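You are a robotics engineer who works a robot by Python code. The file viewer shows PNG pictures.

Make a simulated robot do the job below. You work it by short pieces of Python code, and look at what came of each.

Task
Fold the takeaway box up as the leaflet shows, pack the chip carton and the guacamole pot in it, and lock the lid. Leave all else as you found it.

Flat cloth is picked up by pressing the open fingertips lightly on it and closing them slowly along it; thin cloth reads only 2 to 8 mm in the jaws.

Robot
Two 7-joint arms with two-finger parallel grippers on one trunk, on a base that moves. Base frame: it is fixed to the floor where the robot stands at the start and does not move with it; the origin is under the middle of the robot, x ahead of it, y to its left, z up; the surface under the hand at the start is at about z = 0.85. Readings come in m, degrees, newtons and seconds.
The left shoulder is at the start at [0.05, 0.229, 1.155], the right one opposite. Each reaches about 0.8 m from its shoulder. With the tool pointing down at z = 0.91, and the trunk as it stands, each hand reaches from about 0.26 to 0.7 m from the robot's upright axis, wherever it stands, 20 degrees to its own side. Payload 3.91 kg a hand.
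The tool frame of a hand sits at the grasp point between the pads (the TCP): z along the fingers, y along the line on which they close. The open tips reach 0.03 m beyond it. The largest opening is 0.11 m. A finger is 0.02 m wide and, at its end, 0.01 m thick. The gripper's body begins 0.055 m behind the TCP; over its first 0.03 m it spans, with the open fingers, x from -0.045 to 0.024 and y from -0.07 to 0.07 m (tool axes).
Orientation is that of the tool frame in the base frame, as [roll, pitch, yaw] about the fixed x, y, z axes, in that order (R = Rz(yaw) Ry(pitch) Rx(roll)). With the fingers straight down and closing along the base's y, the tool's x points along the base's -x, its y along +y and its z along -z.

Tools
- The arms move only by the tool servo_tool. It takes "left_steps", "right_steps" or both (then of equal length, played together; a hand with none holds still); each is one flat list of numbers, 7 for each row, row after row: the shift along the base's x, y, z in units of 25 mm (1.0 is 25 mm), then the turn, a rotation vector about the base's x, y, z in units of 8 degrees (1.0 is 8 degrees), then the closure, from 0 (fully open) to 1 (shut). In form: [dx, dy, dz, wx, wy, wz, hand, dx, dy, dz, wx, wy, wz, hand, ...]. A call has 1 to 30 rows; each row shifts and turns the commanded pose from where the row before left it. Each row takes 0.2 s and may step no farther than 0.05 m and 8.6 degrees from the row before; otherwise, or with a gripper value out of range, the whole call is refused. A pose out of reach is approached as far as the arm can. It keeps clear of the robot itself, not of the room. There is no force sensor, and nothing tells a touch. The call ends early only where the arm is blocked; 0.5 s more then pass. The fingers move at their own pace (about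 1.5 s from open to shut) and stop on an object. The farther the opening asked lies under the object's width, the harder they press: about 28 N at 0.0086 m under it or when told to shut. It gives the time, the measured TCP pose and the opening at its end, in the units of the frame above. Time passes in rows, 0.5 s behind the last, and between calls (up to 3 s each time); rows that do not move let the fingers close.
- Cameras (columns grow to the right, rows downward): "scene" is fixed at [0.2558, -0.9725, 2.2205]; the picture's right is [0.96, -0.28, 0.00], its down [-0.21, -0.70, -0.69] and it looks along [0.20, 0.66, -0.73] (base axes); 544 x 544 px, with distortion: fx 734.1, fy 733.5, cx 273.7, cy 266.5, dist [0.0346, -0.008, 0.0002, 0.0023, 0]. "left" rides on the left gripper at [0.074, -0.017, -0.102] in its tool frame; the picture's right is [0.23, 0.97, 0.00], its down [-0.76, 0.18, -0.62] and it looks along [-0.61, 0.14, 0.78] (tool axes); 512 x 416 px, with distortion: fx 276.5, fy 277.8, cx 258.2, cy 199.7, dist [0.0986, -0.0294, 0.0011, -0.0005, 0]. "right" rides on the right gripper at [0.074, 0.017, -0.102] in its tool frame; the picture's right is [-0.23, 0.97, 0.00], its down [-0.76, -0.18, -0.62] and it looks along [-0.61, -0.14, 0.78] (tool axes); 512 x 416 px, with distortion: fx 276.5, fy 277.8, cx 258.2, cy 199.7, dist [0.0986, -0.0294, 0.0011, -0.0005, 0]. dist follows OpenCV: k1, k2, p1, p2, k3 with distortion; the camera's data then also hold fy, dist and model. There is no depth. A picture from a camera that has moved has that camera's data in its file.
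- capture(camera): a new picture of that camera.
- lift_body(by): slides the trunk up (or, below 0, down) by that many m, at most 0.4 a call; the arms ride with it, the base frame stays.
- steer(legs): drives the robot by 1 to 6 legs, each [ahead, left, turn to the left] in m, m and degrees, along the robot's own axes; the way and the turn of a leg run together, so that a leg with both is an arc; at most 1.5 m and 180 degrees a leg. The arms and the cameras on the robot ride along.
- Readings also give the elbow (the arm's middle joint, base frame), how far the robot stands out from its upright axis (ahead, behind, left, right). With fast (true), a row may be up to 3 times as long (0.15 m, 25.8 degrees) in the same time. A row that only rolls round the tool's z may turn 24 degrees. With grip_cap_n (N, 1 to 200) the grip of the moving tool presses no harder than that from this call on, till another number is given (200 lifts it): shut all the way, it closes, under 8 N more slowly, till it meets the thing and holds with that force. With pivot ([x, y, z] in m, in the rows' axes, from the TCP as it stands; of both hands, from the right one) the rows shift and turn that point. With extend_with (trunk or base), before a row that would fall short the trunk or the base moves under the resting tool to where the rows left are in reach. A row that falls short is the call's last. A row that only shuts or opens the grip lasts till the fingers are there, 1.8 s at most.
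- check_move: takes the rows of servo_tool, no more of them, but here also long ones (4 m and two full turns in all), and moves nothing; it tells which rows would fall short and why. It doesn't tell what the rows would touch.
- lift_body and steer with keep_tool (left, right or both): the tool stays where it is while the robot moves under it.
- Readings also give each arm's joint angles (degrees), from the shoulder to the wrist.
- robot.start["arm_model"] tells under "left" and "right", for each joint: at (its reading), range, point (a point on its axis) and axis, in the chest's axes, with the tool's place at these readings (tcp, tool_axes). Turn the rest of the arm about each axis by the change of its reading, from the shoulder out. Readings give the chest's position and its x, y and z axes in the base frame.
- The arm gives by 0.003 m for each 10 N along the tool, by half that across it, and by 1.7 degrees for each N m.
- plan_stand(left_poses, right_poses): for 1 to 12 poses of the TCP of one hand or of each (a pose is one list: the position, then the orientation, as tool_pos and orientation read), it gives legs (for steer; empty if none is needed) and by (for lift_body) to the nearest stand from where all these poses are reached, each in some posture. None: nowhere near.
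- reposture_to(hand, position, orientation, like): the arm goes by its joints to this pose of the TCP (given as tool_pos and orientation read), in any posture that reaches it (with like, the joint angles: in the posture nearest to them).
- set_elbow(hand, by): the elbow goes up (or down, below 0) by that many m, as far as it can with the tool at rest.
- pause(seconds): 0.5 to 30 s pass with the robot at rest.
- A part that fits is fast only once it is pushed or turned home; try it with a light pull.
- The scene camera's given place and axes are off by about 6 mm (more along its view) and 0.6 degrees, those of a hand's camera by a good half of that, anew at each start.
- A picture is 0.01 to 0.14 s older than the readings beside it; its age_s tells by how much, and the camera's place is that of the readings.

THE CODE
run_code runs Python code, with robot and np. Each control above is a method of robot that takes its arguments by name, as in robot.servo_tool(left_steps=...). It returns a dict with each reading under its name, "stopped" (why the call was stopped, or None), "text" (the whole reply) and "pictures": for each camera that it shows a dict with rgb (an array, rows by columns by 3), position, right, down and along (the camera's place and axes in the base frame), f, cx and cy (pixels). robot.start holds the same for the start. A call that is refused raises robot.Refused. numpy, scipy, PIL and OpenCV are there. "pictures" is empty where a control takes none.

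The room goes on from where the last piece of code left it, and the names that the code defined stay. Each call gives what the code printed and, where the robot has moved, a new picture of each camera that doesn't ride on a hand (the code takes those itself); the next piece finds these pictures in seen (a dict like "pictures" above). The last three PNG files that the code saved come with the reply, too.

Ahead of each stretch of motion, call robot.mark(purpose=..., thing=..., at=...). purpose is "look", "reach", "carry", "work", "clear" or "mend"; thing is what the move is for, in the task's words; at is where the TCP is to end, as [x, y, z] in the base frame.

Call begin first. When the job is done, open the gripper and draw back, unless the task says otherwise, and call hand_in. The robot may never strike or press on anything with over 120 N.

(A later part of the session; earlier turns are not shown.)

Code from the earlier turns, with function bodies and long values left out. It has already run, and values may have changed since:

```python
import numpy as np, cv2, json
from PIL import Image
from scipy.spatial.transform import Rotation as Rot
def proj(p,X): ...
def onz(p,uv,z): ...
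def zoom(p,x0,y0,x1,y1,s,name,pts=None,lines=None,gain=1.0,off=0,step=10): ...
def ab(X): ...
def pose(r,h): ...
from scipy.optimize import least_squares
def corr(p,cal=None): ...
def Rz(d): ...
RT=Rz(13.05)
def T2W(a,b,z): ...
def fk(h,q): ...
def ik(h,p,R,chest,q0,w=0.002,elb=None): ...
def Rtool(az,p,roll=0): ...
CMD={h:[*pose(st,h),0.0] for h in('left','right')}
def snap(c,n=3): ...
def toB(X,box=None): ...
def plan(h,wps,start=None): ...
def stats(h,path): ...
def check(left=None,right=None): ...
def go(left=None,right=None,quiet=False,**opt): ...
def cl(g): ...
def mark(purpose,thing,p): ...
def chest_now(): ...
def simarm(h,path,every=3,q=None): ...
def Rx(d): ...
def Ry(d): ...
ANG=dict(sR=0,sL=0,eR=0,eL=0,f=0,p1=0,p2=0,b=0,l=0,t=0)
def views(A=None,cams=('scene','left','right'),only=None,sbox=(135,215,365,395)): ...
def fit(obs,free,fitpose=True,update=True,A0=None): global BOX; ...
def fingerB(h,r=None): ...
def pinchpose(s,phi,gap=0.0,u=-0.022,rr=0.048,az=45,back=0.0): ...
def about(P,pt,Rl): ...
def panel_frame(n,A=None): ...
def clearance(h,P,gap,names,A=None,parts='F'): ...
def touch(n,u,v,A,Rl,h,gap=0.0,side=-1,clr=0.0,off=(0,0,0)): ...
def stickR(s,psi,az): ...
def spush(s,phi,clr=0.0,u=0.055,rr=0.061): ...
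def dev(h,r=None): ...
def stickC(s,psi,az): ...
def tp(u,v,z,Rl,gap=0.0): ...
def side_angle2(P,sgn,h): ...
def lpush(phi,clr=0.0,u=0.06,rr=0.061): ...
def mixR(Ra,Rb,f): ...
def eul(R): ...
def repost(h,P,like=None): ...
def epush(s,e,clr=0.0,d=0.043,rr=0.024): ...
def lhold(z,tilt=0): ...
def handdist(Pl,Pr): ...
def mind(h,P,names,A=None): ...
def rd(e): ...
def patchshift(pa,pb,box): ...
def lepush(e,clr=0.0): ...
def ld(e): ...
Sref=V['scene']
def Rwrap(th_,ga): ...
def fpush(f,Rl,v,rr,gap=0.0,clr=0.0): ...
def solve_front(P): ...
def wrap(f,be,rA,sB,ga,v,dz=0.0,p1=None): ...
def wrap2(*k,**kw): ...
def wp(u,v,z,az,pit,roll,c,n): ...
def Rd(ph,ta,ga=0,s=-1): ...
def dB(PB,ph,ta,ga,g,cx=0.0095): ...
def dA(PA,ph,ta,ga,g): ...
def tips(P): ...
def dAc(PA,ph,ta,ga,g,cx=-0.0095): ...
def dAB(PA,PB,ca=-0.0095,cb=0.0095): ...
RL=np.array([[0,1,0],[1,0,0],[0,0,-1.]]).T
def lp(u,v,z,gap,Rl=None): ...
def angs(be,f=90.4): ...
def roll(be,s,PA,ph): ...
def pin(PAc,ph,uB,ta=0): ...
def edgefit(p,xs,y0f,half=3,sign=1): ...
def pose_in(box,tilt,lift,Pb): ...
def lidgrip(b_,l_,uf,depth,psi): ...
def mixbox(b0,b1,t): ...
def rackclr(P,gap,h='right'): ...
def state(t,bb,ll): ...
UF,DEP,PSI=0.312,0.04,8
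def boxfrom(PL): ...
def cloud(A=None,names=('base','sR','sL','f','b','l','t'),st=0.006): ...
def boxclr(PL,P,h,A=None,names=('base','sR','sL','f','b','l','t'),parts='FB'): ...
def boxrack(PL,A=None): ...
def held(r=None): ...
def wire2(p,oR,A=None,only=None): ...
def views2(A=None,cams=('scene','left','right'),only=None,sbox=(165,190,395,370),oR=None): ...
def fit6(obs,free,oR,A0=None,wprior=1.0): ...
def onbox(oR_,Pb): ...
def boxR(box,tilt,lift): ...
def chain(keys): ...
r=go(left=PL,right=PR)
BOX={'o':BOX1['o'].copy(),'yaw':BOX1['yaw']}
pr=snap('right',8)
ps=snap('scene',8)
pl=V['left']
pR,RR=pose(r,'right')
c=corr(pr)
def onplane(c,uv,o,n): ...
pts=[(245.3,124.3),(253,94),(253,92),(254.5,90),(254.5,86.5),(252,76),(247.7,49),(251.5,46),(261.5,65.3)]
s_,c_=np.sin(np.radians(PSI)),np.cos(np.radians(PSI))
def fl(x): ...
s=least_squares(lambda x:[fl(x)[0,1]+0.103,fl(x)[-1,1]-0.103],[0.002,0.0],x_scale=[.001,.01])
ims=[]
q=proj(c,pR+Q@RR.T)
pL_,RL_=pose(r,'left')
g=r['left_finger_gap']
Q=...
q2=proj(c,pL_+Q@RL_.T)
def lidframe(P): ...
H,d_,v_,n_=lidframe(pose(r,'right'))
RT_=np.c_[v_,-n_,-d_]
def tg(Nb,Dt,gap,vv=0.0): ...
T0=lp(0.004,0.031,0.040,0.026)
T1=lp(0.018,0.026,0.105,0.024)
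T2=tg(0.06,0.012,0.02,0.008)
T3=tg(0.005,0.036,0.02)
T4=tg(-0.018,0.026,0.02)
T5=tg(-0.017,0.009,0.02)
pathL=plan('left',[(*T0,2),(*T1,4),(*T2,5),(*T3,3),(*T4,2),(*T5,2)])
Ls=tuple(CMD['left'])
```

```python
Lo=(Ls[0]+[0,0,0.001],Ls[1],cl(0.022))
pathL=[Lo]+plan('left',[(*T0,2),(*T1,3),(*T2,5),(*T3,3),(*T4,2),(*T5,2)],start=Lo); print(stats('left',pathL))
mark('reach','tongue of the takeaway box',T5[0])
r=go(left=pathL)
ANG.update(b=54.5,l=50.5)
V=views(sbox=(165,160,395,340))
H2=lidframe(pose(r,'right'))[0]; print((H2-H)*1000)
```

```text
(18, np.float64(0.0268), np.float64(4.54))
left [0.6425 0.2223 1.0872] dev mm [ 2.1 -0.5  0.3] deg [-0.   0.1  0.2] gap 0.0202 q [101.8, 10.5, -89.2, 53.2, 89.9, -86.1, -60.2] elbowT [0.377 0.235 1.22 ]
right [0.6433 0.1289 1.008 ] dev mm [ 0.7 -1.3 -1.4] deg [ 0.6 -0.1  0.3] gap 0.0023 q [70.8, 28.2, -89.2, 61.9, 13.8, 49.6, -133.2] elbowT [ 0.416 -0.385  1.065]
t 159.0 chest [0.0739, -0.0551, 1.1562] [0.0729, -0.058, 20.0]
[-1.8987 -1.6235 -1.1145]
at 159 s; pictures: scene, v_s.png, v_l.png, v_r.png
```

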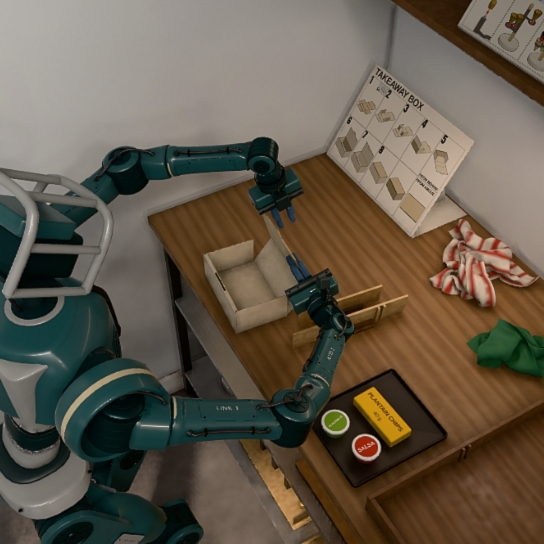

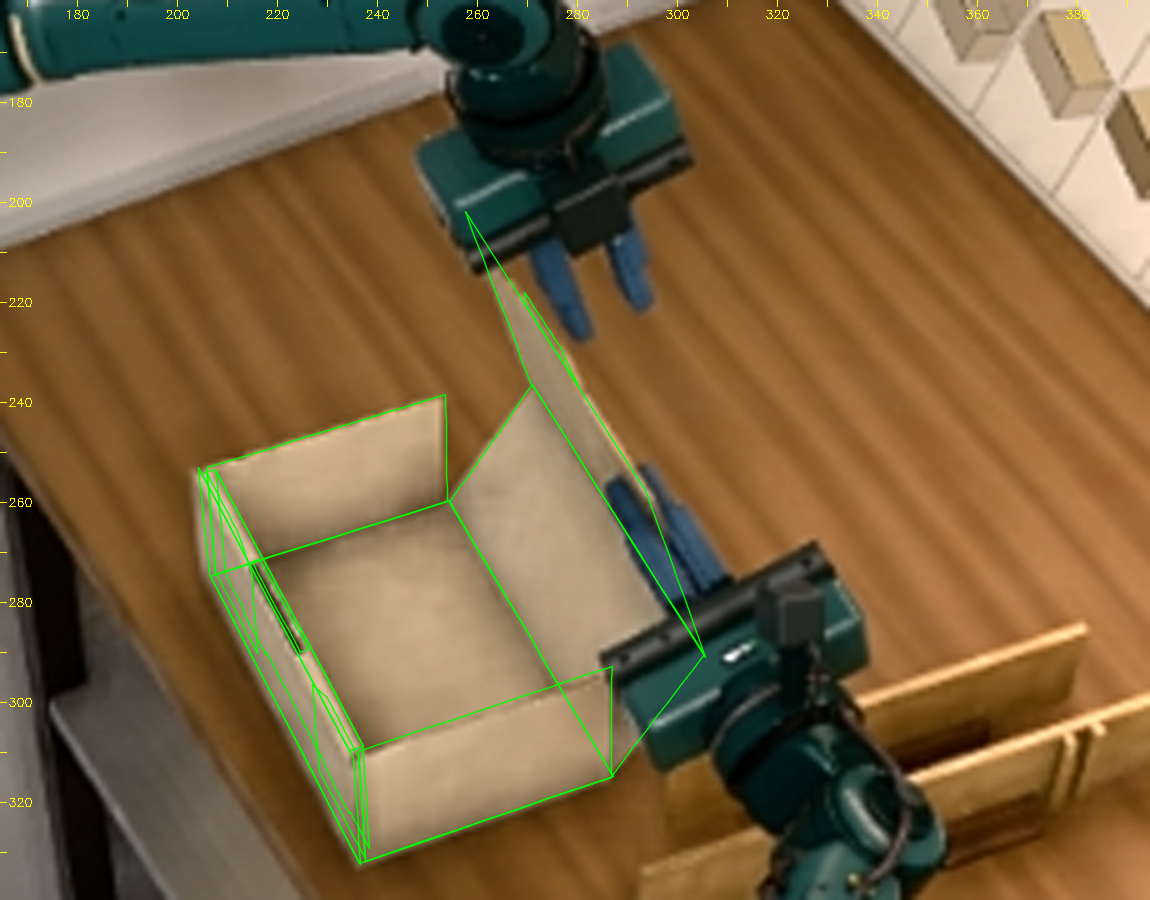

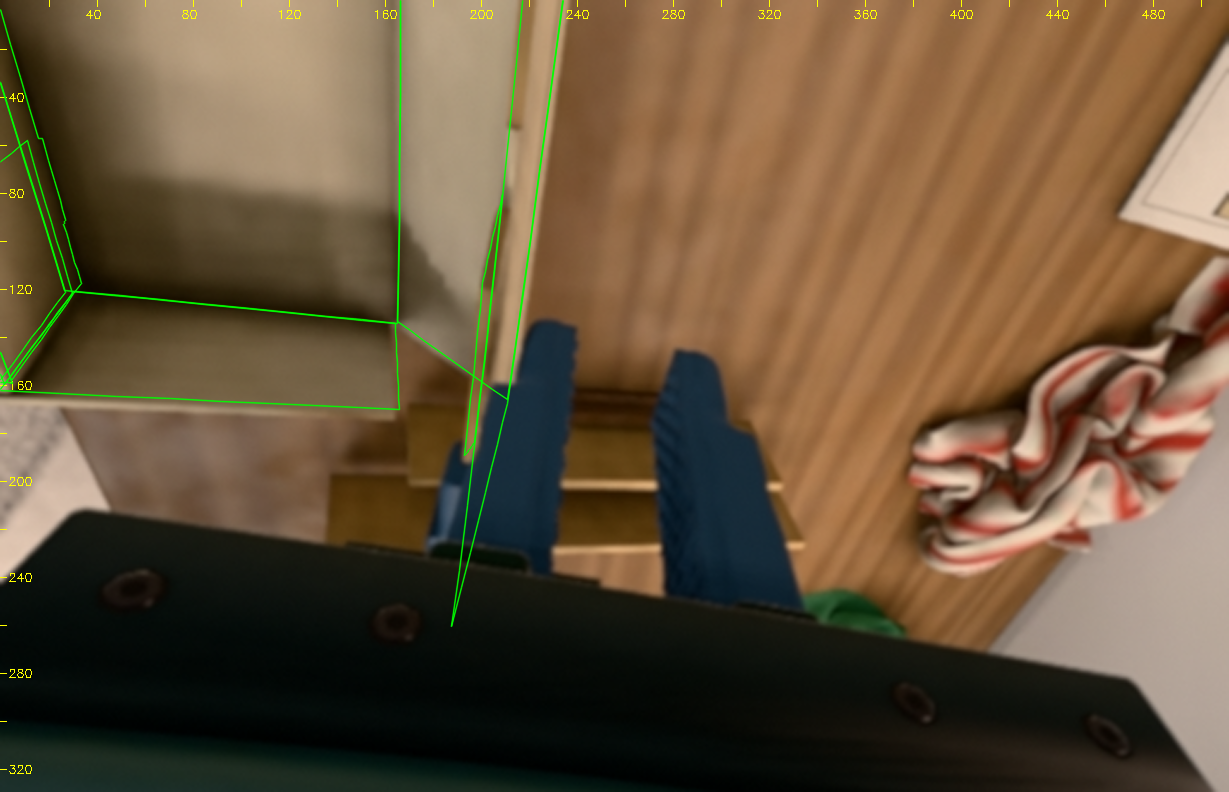

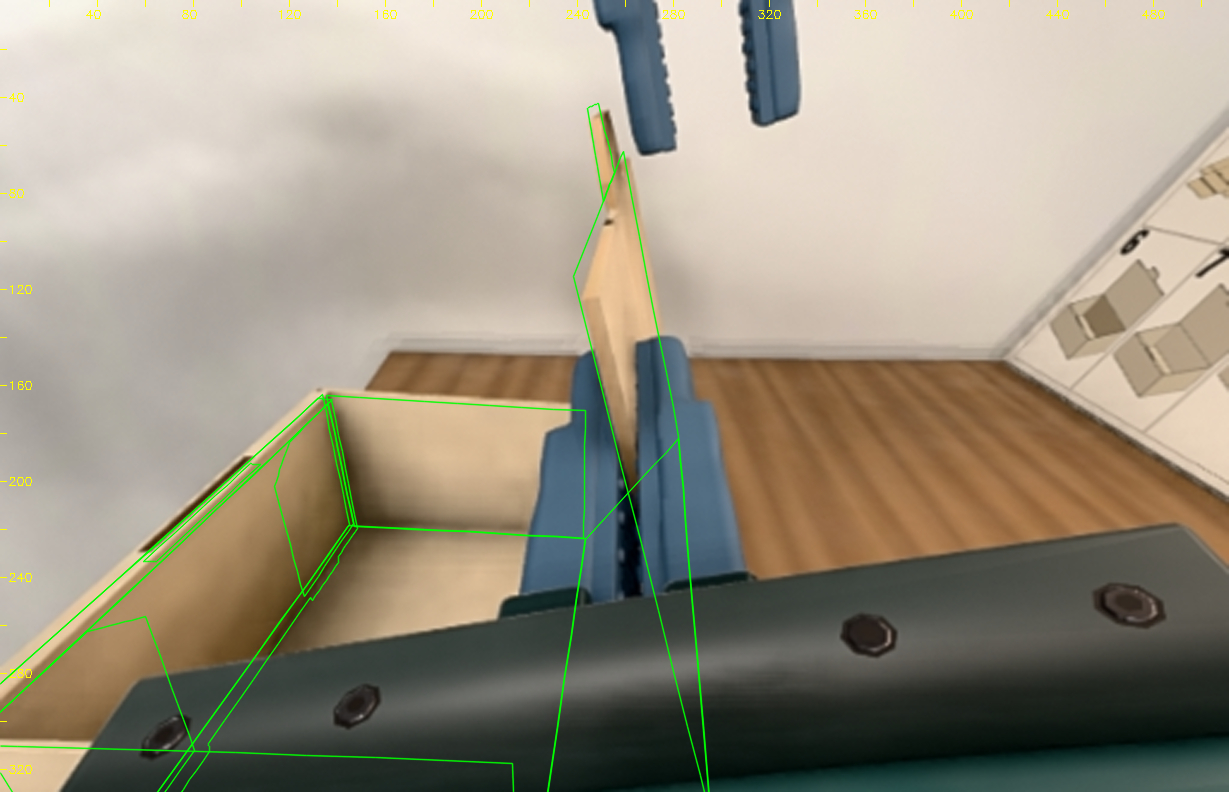

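```python
def tga(Nb,Dt,gap): return tg(Nb+0.002,Dt-0.001,gap)
F1=tga(-0.003,0.009,0.02); F2=tga(0.005,0.0045,0.018); F3=tga(0.0085,0.0,0.015); F4=tga(0.010,-0.006,0.013); F5=tga(0.0095,-0.012,0.0112)
pathL=plan('left',[(*F1,3),(*F2,2),(*F3,2),(*F4,2),(*F5,2)])
mark('work','tongue of the takeaway box',F5[0])
r=go(left=pathL)
pr=snap('right',6); pl=snap('left',6); zoom(pr,190,10,320,160,7,'z1.png',gain=1.3,off=30); zoom(pl,170,40,340,260,5,'z2.png',gain=1.5)
```

```text
left [0.6152 0.2204 1.0575] dev mm [0.5 0.6 0.5] deg [0.3 0.1 0.3] gap 0.0096 q [100.2, 16.9, -91.2, 66.8, 88.8, -83.3, -52.9] elbowT [0.369 0.269 1.207]
right [0.6427 0.129  1.0085] dev mm [ 0.1 -1.2 -0.9] deg [ 0.2 -0.2  0.1] gap 0.0023 q [70.9, 28.4, -89.2, 62.6, 13.7, 48.8, -133.2] elbowT [ 0.419 -0.39   1.064]
t 162.0 chest [0.0739, -0.0556, 1.156] [0.0729, -0.058, 20.0]
at 162 s; pictures: scene, z1.png, z2.png
```

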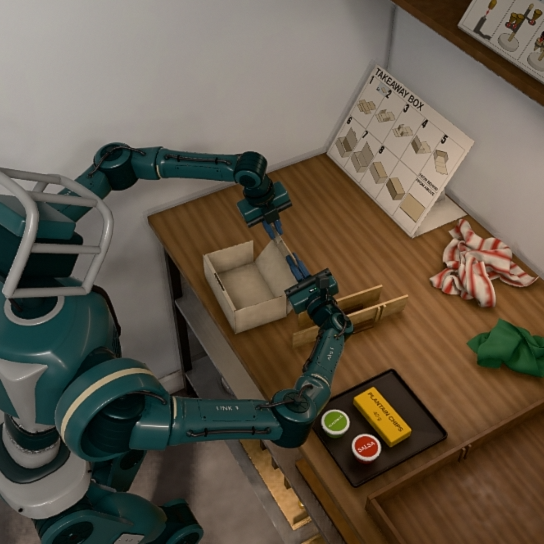

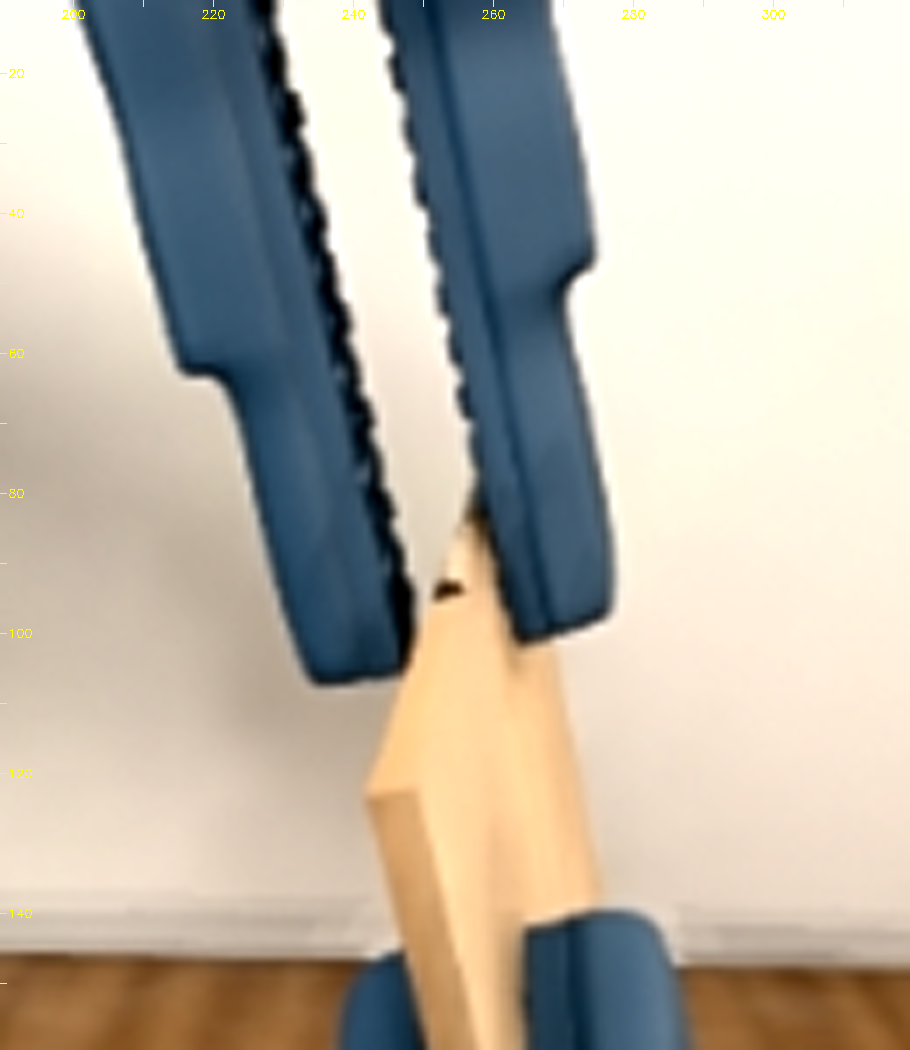

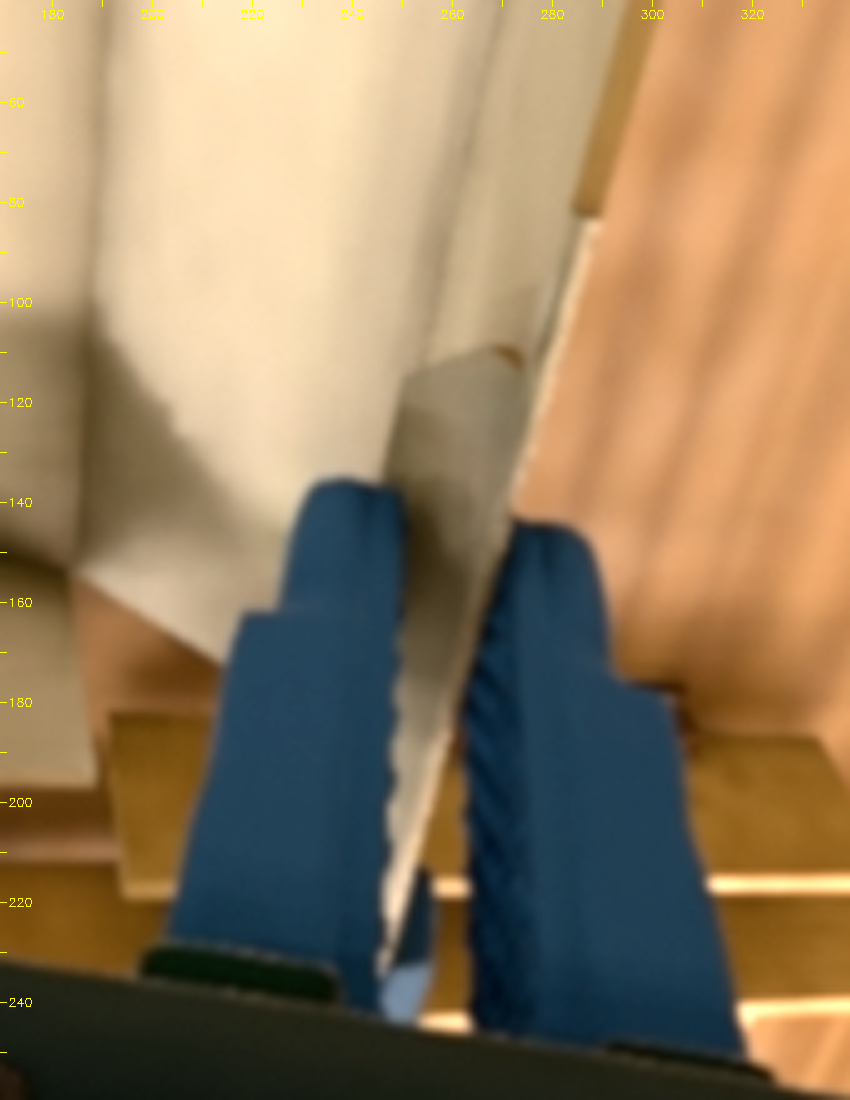

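```python
U1=tga(0.013,-0.003,0.02); U2=tga(0.016,0.028,0.024)
pathL=plan('left',[(*U1,2),(*U2,3)])
mark('clear','tongue of the takeaway box',U2[0])
r=go(left=pathL)
pr=snap('right',8); pl=snap('left',8); zoom(pr,190,30,300,140,9,'z1.png',gain=1.4,off=60); zoom(pl,190,20,320,220,5,'z2.png',gain=1.5)
```

```text
left [0.6036 0.2195 1.0949] dev mm [-0.5  1.  -0.7] deg [ 0.3 -0.   0.2] gap 0.024 q [103.3, 17.7, -89.0, 68.1, 90.2, -87.3, -52.4] elbowT [0.363 0.271 1.23 ]
right [0.6426 0.1294 1.0087] dev mm [ 0.  -0.8 -0.7] deg [ 0.4 -0.2 -0.1] gap 0.0023 q [70.8, 28.4, -89.1, 62.5, 13.7, 48.9, -133.3] elbowT [ 0.418 -0.385  1.064]
t 163.7 chest [0.074, -0.0555, 1.1561] [0.0729, -0.0579, 20.0]
at 164 s; pictures: scene, z1.png, z2.png
```

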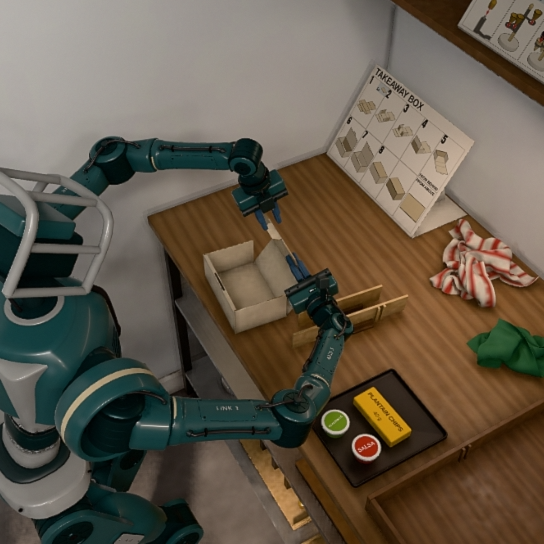

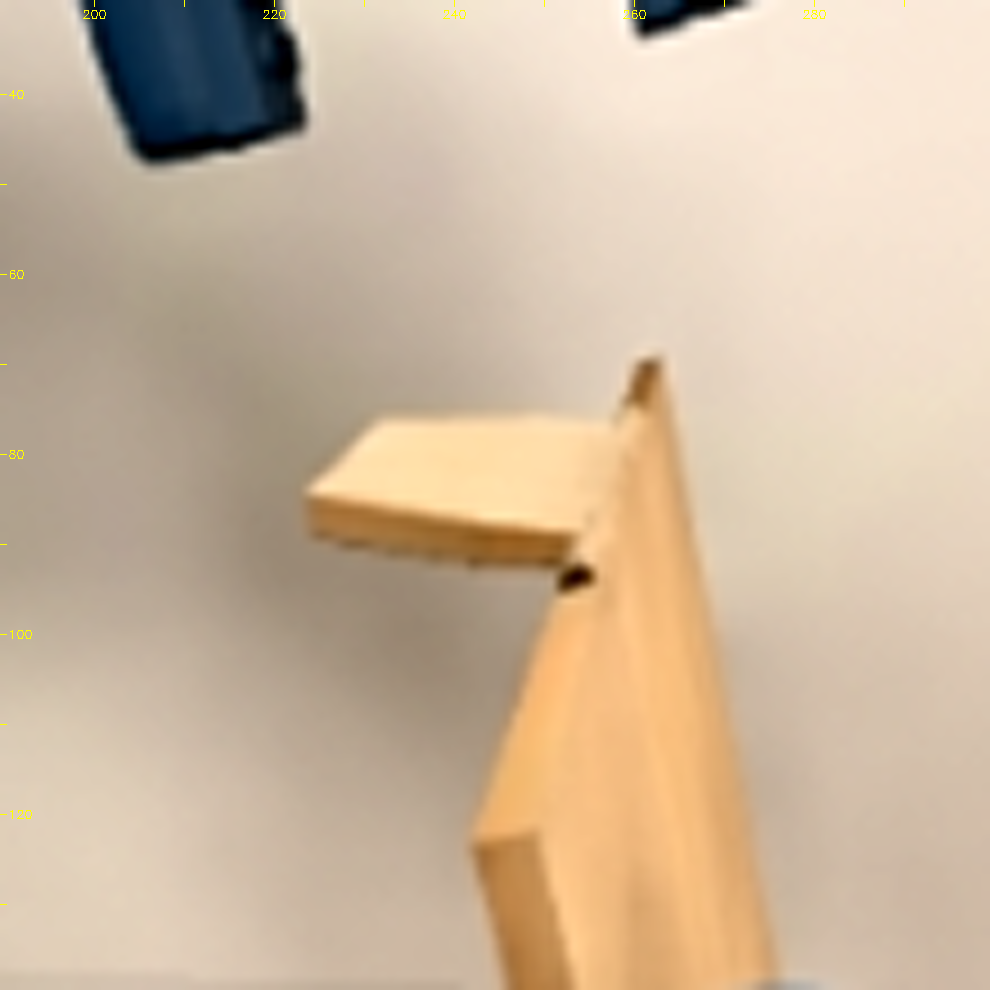

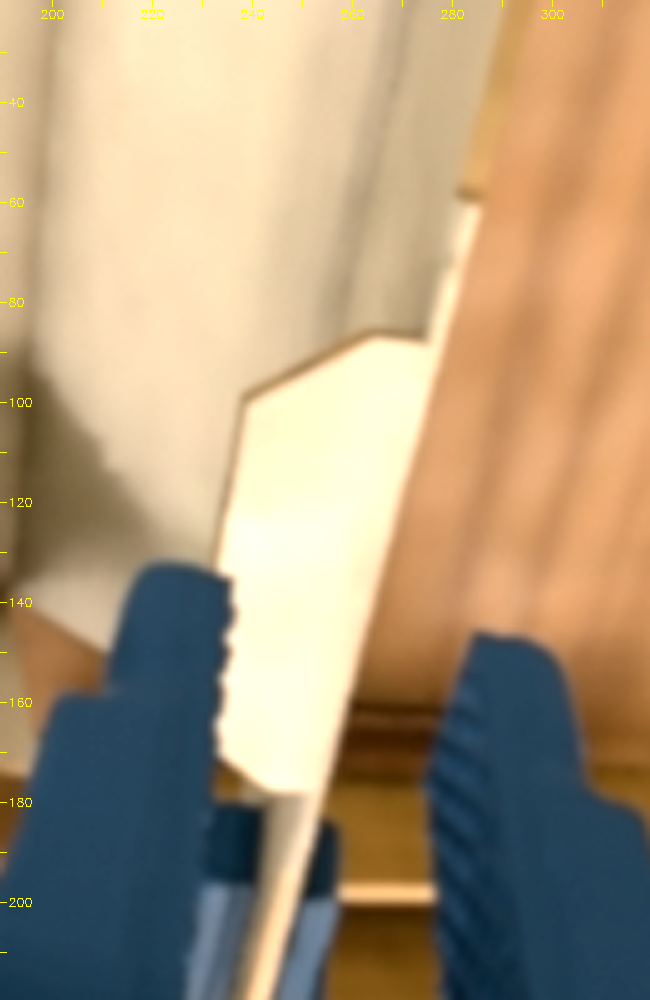

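```python
Hn,d_,v_,n_=lidframe(pose(r,'right'))
def tpt(s,v,t,w): t=np.radians(t); return np.array([s*np.cos(t)-w*np.sin(t),v,s*np.sin(t)+w*np.cos(t)])
def f(x):
    t,Lt,vt,vb=x[:4]; out=[]
    for p,off,ob in ((pr,x[4:10],[(tpt(Lt,-vt,t,-.0011),(223.5,84.3)),(tpt(Lt,vt,t,-.0011),(231.8,76)),(tpt(Lt,-vt,t,.0011),(223.8,89)),(tpt(.006,vb,t,-.0011),(249.5,75.6)),(tpt(.006,-vb,t,.0011),(243,92.5)),(np.array([0,-.103,.0011]),(242,123.5)),(np.array([0,-.103,-.0011]),(249.5,122)),(np.array([0,.103,-.0011]),(263,69))]),
                     (pl,x[10:16],[(tpt(Lt,vt,t,-.0011),(238.7,99.7)),(tpt(.006,vb,t,-.0011),(264,86.8)),(tpt(0.0011,vb,t,-.0011),(275,88)),(tpt(.006,-vb,t,-.0011),(244,178)),(tpt(0.0011,-vb,t,-.0011),(252,178.5))])):
        P=np.array([o[0] for o in ob])@Rot.from_rotvec(off[3:]).as_matrix().T+off[:3]; X=Hn+P@np.array([d_,v_,n_])
        out+=[(proj(corr(p),X)-np.array([o[1] for o in ob])).ravel(),off[:3]*300,off[3:]*100]
    return np.concatenate(out)
s=least_squares(f,np.r_[78,.019,.02,.031,np.zeros(12)],x_scale=[1]+[.001]*3+([.001]*3+[.01]*3)*2); print(s.x.round(4)); print(s.fun.round(1))
```

```text
[75.5514  0.0193  0.0214  0.03   -0.0005  0.0008 -0.0018  0.0055  0.0006  0.018   0.0011 -0.0011 -0.0017  0.0078 -0.0004  0.0001]
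[ 0.1  0.4 -0.1  0.3 -0.1 -0.4  0.8  0.1  1.3 -0.6  0.5  0.1 -1.1  0.3 -1.3 -0.8 -0.2  0.2 -0.5  0.6  0.1  1.8  0.1 -0.   1.6 -0.  -1.   0.1  0.1
  0.1 -1.  -0.2  0.3 -0.3 -0.5  0.8 -0.   0. ]
at 164 s; pictures: none, as the robot has not moved
```

```python
ANG['t']=75.5
bx=boxR(BOX,0,0)
def rel(b_,l_,dep,gap): return (*onbox(bx,lidgrip(b_,l_,UF,dep,PSI)),cl(gap))
Rs=tuple(CMD['right']); print(np.round(rel(55,50,DEP,0)[0]-Rs[0],4))
E1=rel(51,47,DEP,0.022); E2=rel(49,45,-0.02,0.04); E2=(E2[0]+[0,0,0.008],E2[1],E2[2])
chipc=np.array([0.725,-0.216,0.873]); yawC=105.6-90
Rdown=lambda yaw: Rz(yaw)@RL
Cab=(chipc+[0,0,0.105],Rdown(yawC),cl(0.08))
Em=(T2W(0.66,-0.2,1.03),mixR(E2[1],Cab[1],0.5),cl(0.06))
pathR=plan('right',[(*E1,3),(*E2,3),(*Em,7),(*Cab,7)]); print(stats('right',pathR)); qR=simarm('right',pathR,every=2)
print([rackclr(P,0.11*(1-P[2]))[0] for P in pathR])
LW=tp(0.165,0.165,0.235,Ry(-15)@RL,0.0)
pathL=plan('left',[(*LW,8)]); simarm('left',pathL,every=4)
check(pathL,pathR)
# later poses for the right arm
for nm,P in (('chips',(chipc+[0,0,0.015],Rdown(yawC))),('over',lp(0.066,0.02,0.12,0)[:2]),('in',lp(0.066,0.035,0.005,0)[:2]),('pot',(np.array([0.6227,-0.2093,0.893]),Rdown(15))),('potin',lp(0.075,-0.063,0.005,0)[:2]),('stop',tp(-0.011,-0.03,0.055,Rtool(82,25,180))[:2])):
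    qR,ep,er,pts=ik('right',P[0],P[1],chest_now(),qR); print(nm,qR.round(0),round(ep,3),(RT.T@pts[3]).round(3),(RT.T@pts[5]).round(3))
```

```text
[-0.  0.  0.]
(20, np.float64(0.0322), np.float64(8.99))
1 [  72.   27.  -90.   60.   15.   50. -129.] err 0.000 0.0 elb [ 0.421 -0.382  1.066] wr [ 0.65  -0.207  0.983]
3 [  72.   28.  -91.   58.   16.   52. -124.] err 0.000 0.0 elb [ 0.421 -0.384  1.069] wr [ 0.658 -0.219  0.983]
5 [  73.   34.  -92.   61.   16.   55. -121.] err 0.000 0.0 elb [ 0.41  -0.417  1.077] wr [ 0.656 -0.268  0.989]
7 [  79.   40.  -97.   66.   11.   53. -114.] err 0.000 0.0 elb [ 0.402 -0.446  1.107] wr [ 0.653 -0.304  1.021]
9 [  92.   44. -109.   71.   -1.   51. -101.] err 0.000 0.0 elb [ 0.395 -0.465  1.158] wr [ 0.651 -0.329  1.079]
11 [ 105.   44. -121.   73.  -14.   53.  -89.] err 0.000 0.0 elb [ 0.388 -0.467  1.209] wr [ 0.65  -0.338  1.135]
13 [ 114.   43. -130.   72.  -24.   58.  -82.] err 0.000 0.0 elb [ 0.381 -0.465  1.24 ] wr [ 0.65  -0.35   1.169]
15 [ 119.   41. -139.   71.  -34.   63.  -79.] err 0.000 0.0 elb [ 0.378 -0.457  1.262] wr [ 0.652 -0.363  1.184]
17 [ 122.   38. -147.   69.  -43.   66.  -77.] err 0.000 0.0 elb [ 0.38  -0.446  1.273] wr [ 0.656 -0.37   1.178]
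19 [ 120.   38. -147.   68.  -52.   68.  -75.] err 0.000 0.0 elb [ 0.383 -0.446  1.268] wr [ 0.658 -0.374  1.168]
[0.021, 0.023, 0.026, 0.028, 0.033, 0.041, 0.05, 0.061, 0.079, 0.093, 0.091, 0.089, 0.094, 0.103, 0.114, 0.129, 0.15, 0.174, 0.194, 0.199]
3 [103.  23. -88.  60.  91. -88. -66.] err 0.000 0.0 elb [0.352 0.299 1.225] wr [0.614 0.166 1.29 ]
7 [104.  23. -88.  45.  92. -89. -81.] err 0.000 0.0 elb [0.351 0.3   1.226] wr [0.637 0.243 1.3  ]
left (20, np.float64(0.0274), np.float64(0.08))
right (20, np.float64(0.0322), np.float64(8.99))
every row is in reach
chips [ 109.   37. -147.   66.  -53.   59.  -75.] 0.0 [ 0.403 -0.438  1.224] [ 0.658 -0.374  1.078]
over [ 108.  -23. -133.   35.  -38.   80.  -31.] 0.0 [ 0.389 -0.126  1.231] [0.58  0.103 1.192]
in [ 81. -23. -92.  25. -94.  83. -29.] 0.003 [ 0.392 -0.12   1.114] [0.578 0.114 1.078]
pot [ 83.  62. -93.  98. -95.  81. -48.] 0.0 [ 0.331 -0.534  1.134] [ 0.559 -0.345  1.083]
potin [ 82.   2. -93.  61. -95.  84. -18.] 0.0 [ 0.441 -0.245  1.113] [0.58  0.019 1.078]
stop [  45.   32.  -66.  110. -123.   33.   -4.] 0.0 [ 0.352 -0.415  0.969] [ 0.45  -0.132  1.   ]
at 164 s; pictures: scene
```

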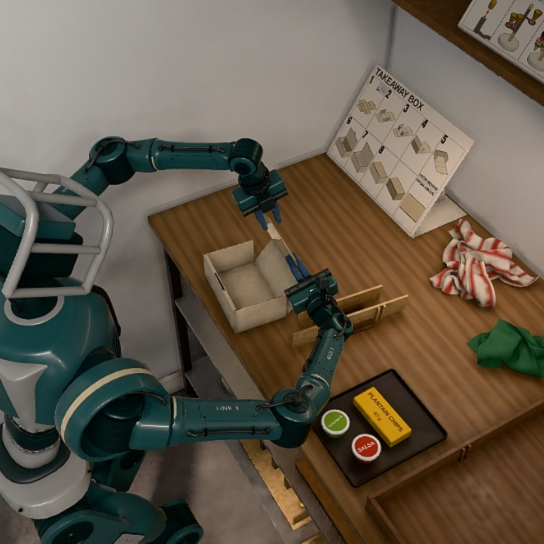

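```python
E2=rel(49,45,-0.035,0.06); E2=(E2[0]+[0,0,0.025],E2[1],cl(0.078))
pathR=plan('right',[(*E1,3),(*E2,5)]); qa=simarm('right',pathR,every=8); print([rackclr(P,0.11*(1-P[2]))[0] for P in pathR])
axl=Rz(yawC)@np.array([0,1,0]); gripc=chipc-0.022*axl
Cab=(gripc+[0,0,0.10],Rdown(yawC),cl(0.078))
qb,ep,er,pts=ik('right',Cab[0],Cab[1],chest_now(),np.array([85,40,-90,68,-92,85,-45.])); print(qb.round(0),ep)
cp,cR=chest_now()
for t in np.linspace(0,1,9):
    P_,R_,pts,_=fk('right',qa*(1-t)+qb*t); P=(cR@P_+cp,cR@R_); print((RT.T@P[0]).round(3),rackclr(P,0.078),(RT.T@(cR@pts[3]+cp)).round(2))
q=qb
for nm,P in (('chips',(gripc+[0,0,0.015],Rdown(yawC))),('over',lp(0.066,0.0,0.12,0)[:2]),('in',lp(0.066,0.013,0.005,0)[:2]),('pot',(np.array([0.6227,-0.2093,0.893]),Rdown(15))),('potin',lp(0.075,-0.063,0.005,0)[:2]),('stop',tp(-0.011,-0.03,0.055,Rtool(82,25,180))[:2])):
    q,ep,er,pts=ik('right',P[0],P[1],chest_now(),q); print(nm,q.round(0),round(ep,3),(RT.T@pts[3]).round(3),(RT.T@pts[5]).round(3))
```

```text
7 [  75.   37.  -92.   64.   16.   54. -119.] err 0.000 0.0 elb [ 0.406 -0.432  1.087] wr [ 0.654 -0.283  1.006]
[0.021, 0.024, 0.026, 0.029, 0.036, 0.046, 0.055, 0.06]
[ 90.  51. -89.  67. -91.  91. -70.] 2.0981020844284113e-06
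[ 0.672 -0.095  1.032] (0.06, 0.1) [ 0.41 -0.43  1.09]
[ 0.654 -0.107  1.024] (0.06, 0.12) [ 0.4  -0.44  1.1 ]
[ 0.641 -0.126  1.009] (0.072, 0.114) [ 0.4  -0.45  1.11]
[ 0.633 -0.153  0.992] (0.051, 0.111) [ 0.4  -0.46  1.12]
[ 0.632 -0.188  0.975] (0.041, 0.094) [ 0.39 -0.46  1.12]
[ 0.635 -0.232  0.962] (0.051, 0.08) [ 0.39 -0.47  1.13]
[ 0.642 -0.282  0.956] (0.095, 0.074) [ 0.39 -0.48  1.14]
[ 0.651 -0.338  0.959] (0.158, 0.077) [ 0.38 -0.49  1.15]
[ 0.659 -0.396  0.973] (0.21, 0.093) [ 0.37 -0.49  1.16]
chips [ 81.  50. -91.  64. -92.  81. -71.] 0.0 [ 0.376 -0.488  1.124] [ 0.659 -0.396  1.078]
over [ 93. -11. -88.  45. -88.  93. -21.] 0.0 [ 0.424 -0.175  1.175] [0.578 0.083 1.192]
in [ 82. -17. -94.  35. -93.  83. -25.] 0.0 [ 0.411 -0.15   1.115] [0.579 0.096 1.077]
pot [ 84.  62. -95.  98. -94.  80. -48.] 0.0 [ 0.332 -0.533  1.136] [ 0.559 -0.345  1.083]
potin [ 83.   2. -94.  61. -94.  83. -18.] 0.0 [ 0.442 -0.245  1.116] [0.58  0.019 1.078]
stop [  46.   32.  -67.  110. -123.   33.   -3.] 0.0 [ 0.354 -0.416  0.971] [ 0.45  -0.132  1.   ]
at 164 s; pictures: none, as the robot has not moved
```

```python
LW=tp(0.16,0.15,0.235,Ry(-15)@RL,0.0)
pathL=plan('left',[(*LW,8)]); print(min(handdist(a,b_) for a,b_ in zip(pathL,pathR)))
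mark('clear','lid of the takeaway box',E2[0])
r=go(left=pathL,right=pathR,quiet=True)
prl=snap('right',5)
mark('reach','chip carton',Cab[0])
r=repost('right',Cab,like=qb)
ANG.update(b=48,l=44)
V=views(cams=('scene','left'),sbox=(165,160,395,340))
pr=snap('right',6); zoom(pr,0,0,512,330,2.4,'v_r.png',step=20)
```

```text
0.08282464117364302
left [0.6095 0.3709 1.1171] dev mm [-1.6  0.1  0.6] deg [-0.1 -0.1 -0.2] gap 0.0 q [104.0, 24.0, -88.0, 48.9, 91.7, -89.3, -77.9] elbowT [0.346 0.305 1.225]
right [ 0.7302 -0.237   0.9719] dev mm [-0.7  0.2 -1.1] deg [0.  0.2 0. ] gap 0.0776 q [89.9, 50.9, -88.1, 66.3, -90.6, 91.8, -70.2] elbowT [ 0.373 -0.495  1.155]
t 169.4 chest [0.0744, -0.0545, 1.1536] [0.0729, -0.058, 20.0]
at 169 s; pictures: scene, v_s.png, v_l.png, v_r.png
```

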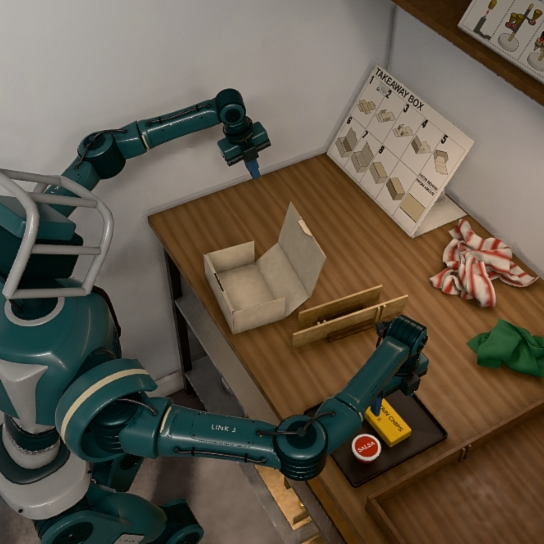

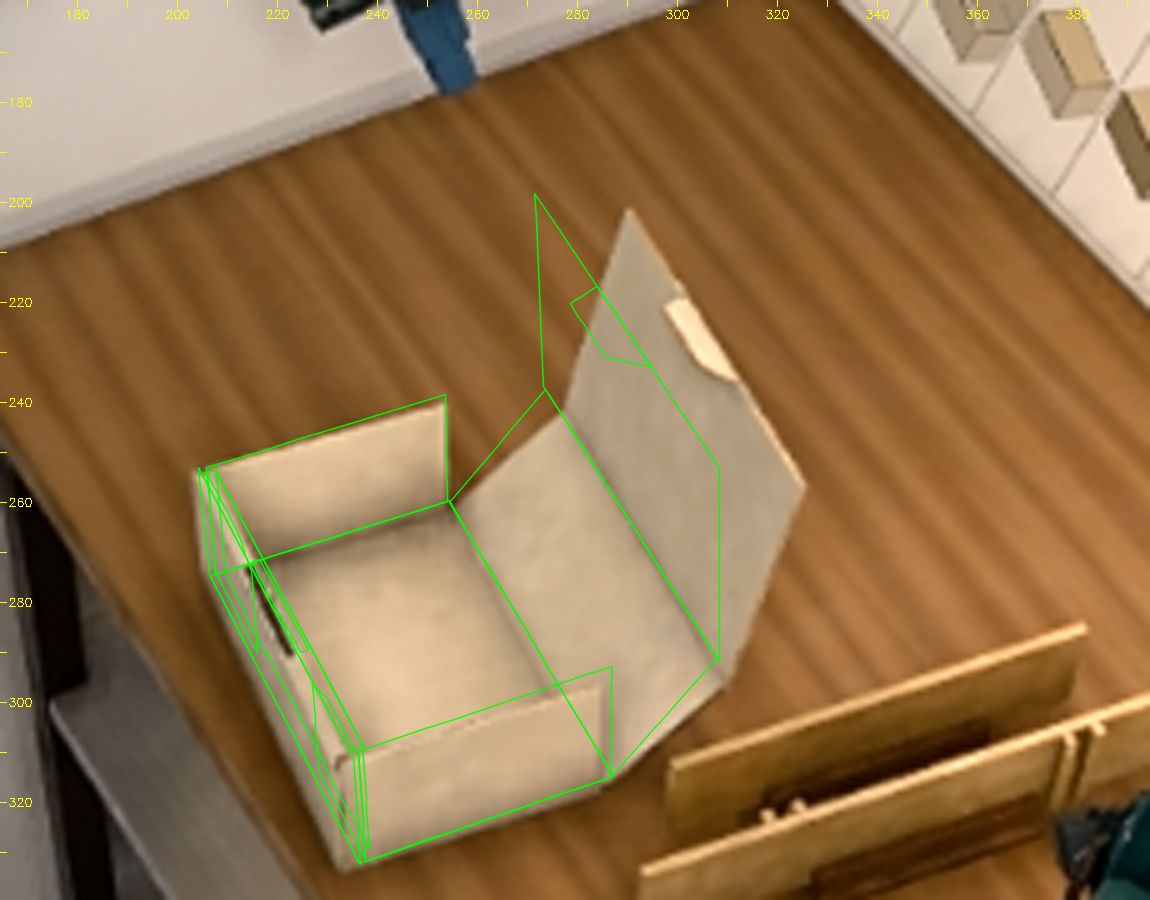

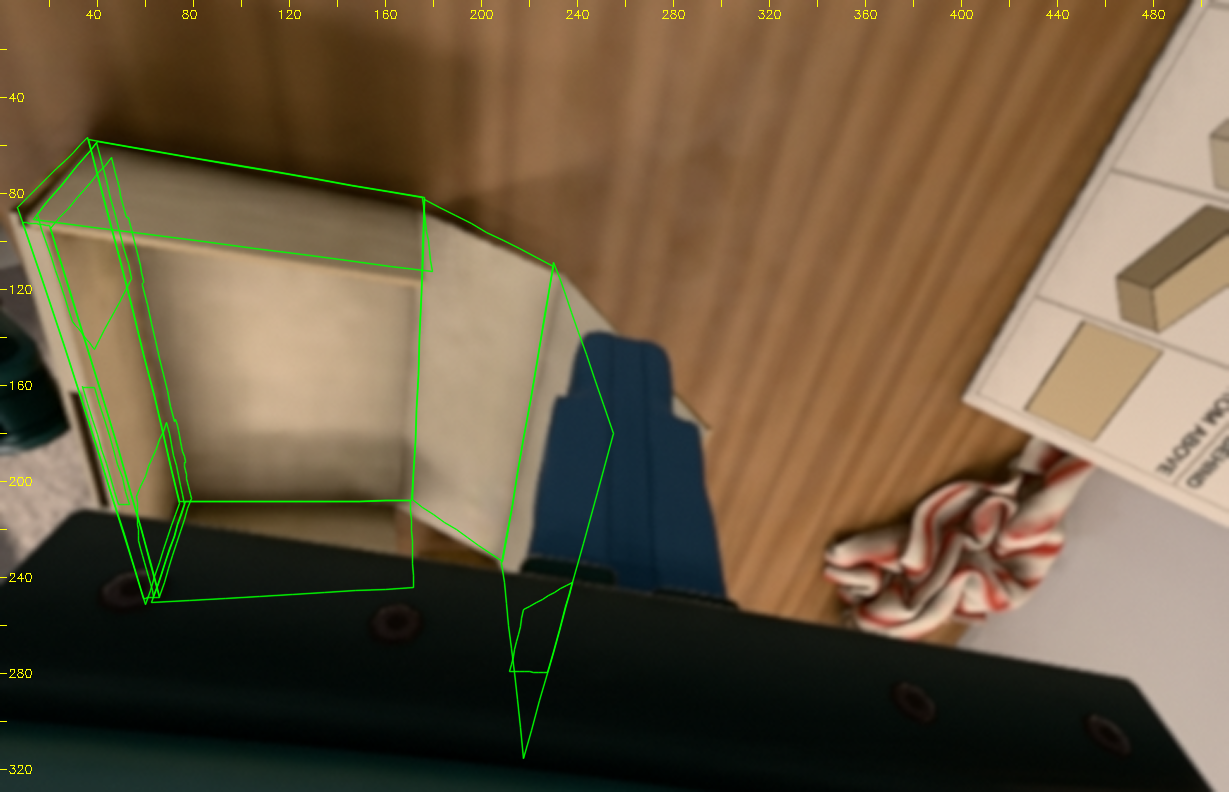

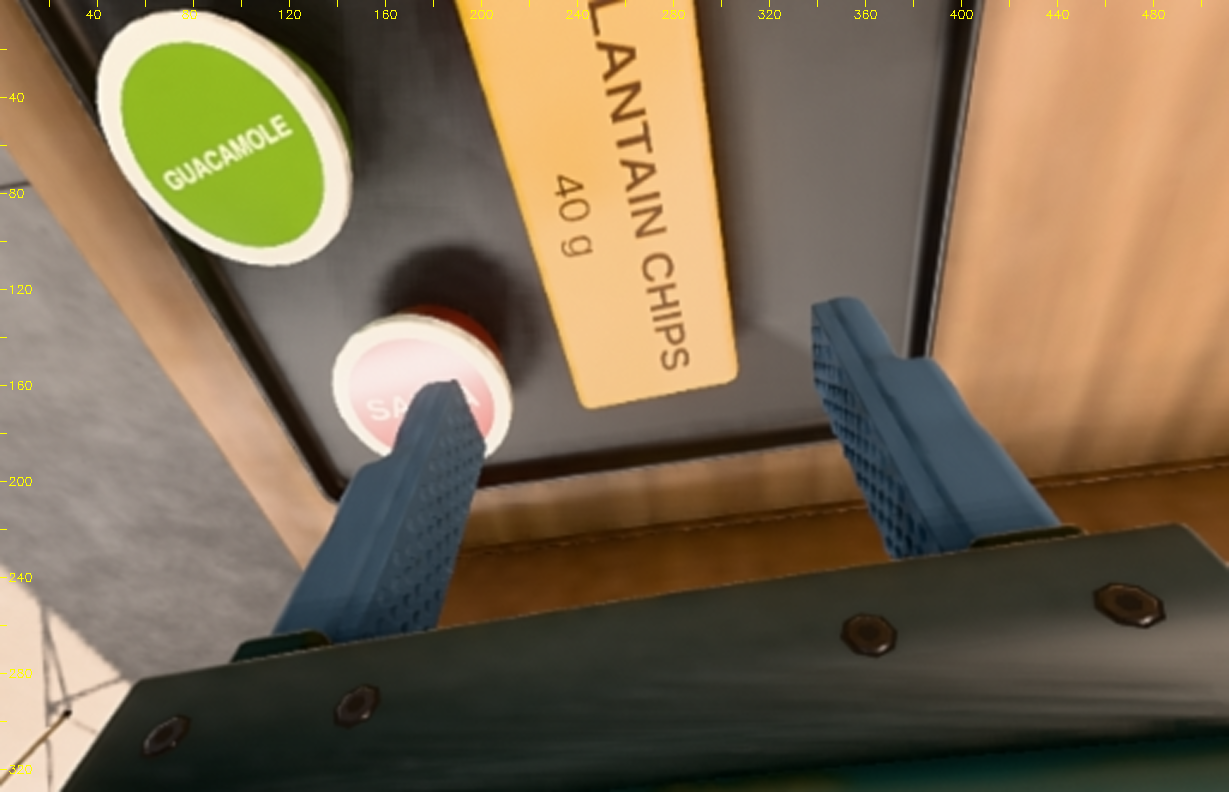

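```python
ps=V['scene']; pl=V['left']
zoom(ps,195,195,335,345,8,'z1.png',gain=1.3)
zoom(pl,0,50,310,260,4,'z2.png',gain=1.5)
cr=corr(pr)
# chip carton
ed=[(240,168.5),(307,157),(192.7,0),(289.5,0),(216,82),(298.3,80)]
for z in (0.873,):
    X=onz(cr,ed,z); print(X.round(4)); print('width',np.linalg.norm(X[0]-X[1]),np.linalg.norm(X[2]-X[3]),'dir',np.degrees(np.arctan2(*(X[2]-X[0])[[1,0]])),np.degrees(np.arctan2(*(X[3]-X[1])[[1,0]])))
# pot lid outline
im=pr['rgb'].astype(int); m=((im[...,1]>150)&(im[...,0]>110)&(im[...,1]>im[...,0]*0.9)).astype(np.uint8); m[115:]=0; m[:,150:]=0; m[:,:39]=0
n,lab,st,_=cv2.connectedComponentsWithStats(m); k=1+st[1:,4].argmax(); cn=cv2.findContours((lab==k).astype(np.uint8),cv2.RETR_EXTERNAL,cv2.CHAIN_APPROX_NONE)[0][0][:,0].astype(float)
def circ(X):
    s=least_squares(lambda x:np.hypot(X[:,0]-x[0],X[:,1]-x[1])-x[2],[*X[:,:2].mean(0),0.03],loss='soft_l1',f_scale=.0005); return s.x.round(4),s.fun.std().round(4)
for z in (0.873,0.878,0.883): print(z,circ(onz(cr,cn,z)))
print('tray front rim',ab(onz(cr,[(20,0),(60,80),(100,150),(135,205)],0.862)).round(3))
```

```text
[[ 0.7161 -0.2862  0.873 ]
 [ 0.771  -0.2725  0.873 ]
 [ 0.6888 -0.1754  0.873 ]
 [ 0.7442 -0.1725  0.873 ]
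 [ 0.6995 -0.2183  0.873 ]
 [ 0.7555 -0.2143  0.873 ]]
width 0.05653304416338546 0.05548752517517353 dir 103.86283020941858 104.99250304671655
0.873 (array([ 0.6231, -0.2122,  0.0304]), np.float64(0.0004))
0.878 (array([ 0.6257, -0.2109,  0.0296]), np.float64(0.0004))
0.883 (array([ 0.6283, -0.2096,  0.0288]), np.float64(0.0004))
tray front rim [[ 0.528 -0.311]
 [ 0.523 -0.355]
 [ 0.52  -0.41 ]
 [ 0.521 -0.47 ]]
at 169 s; pictures: z1.png, z2.png
```

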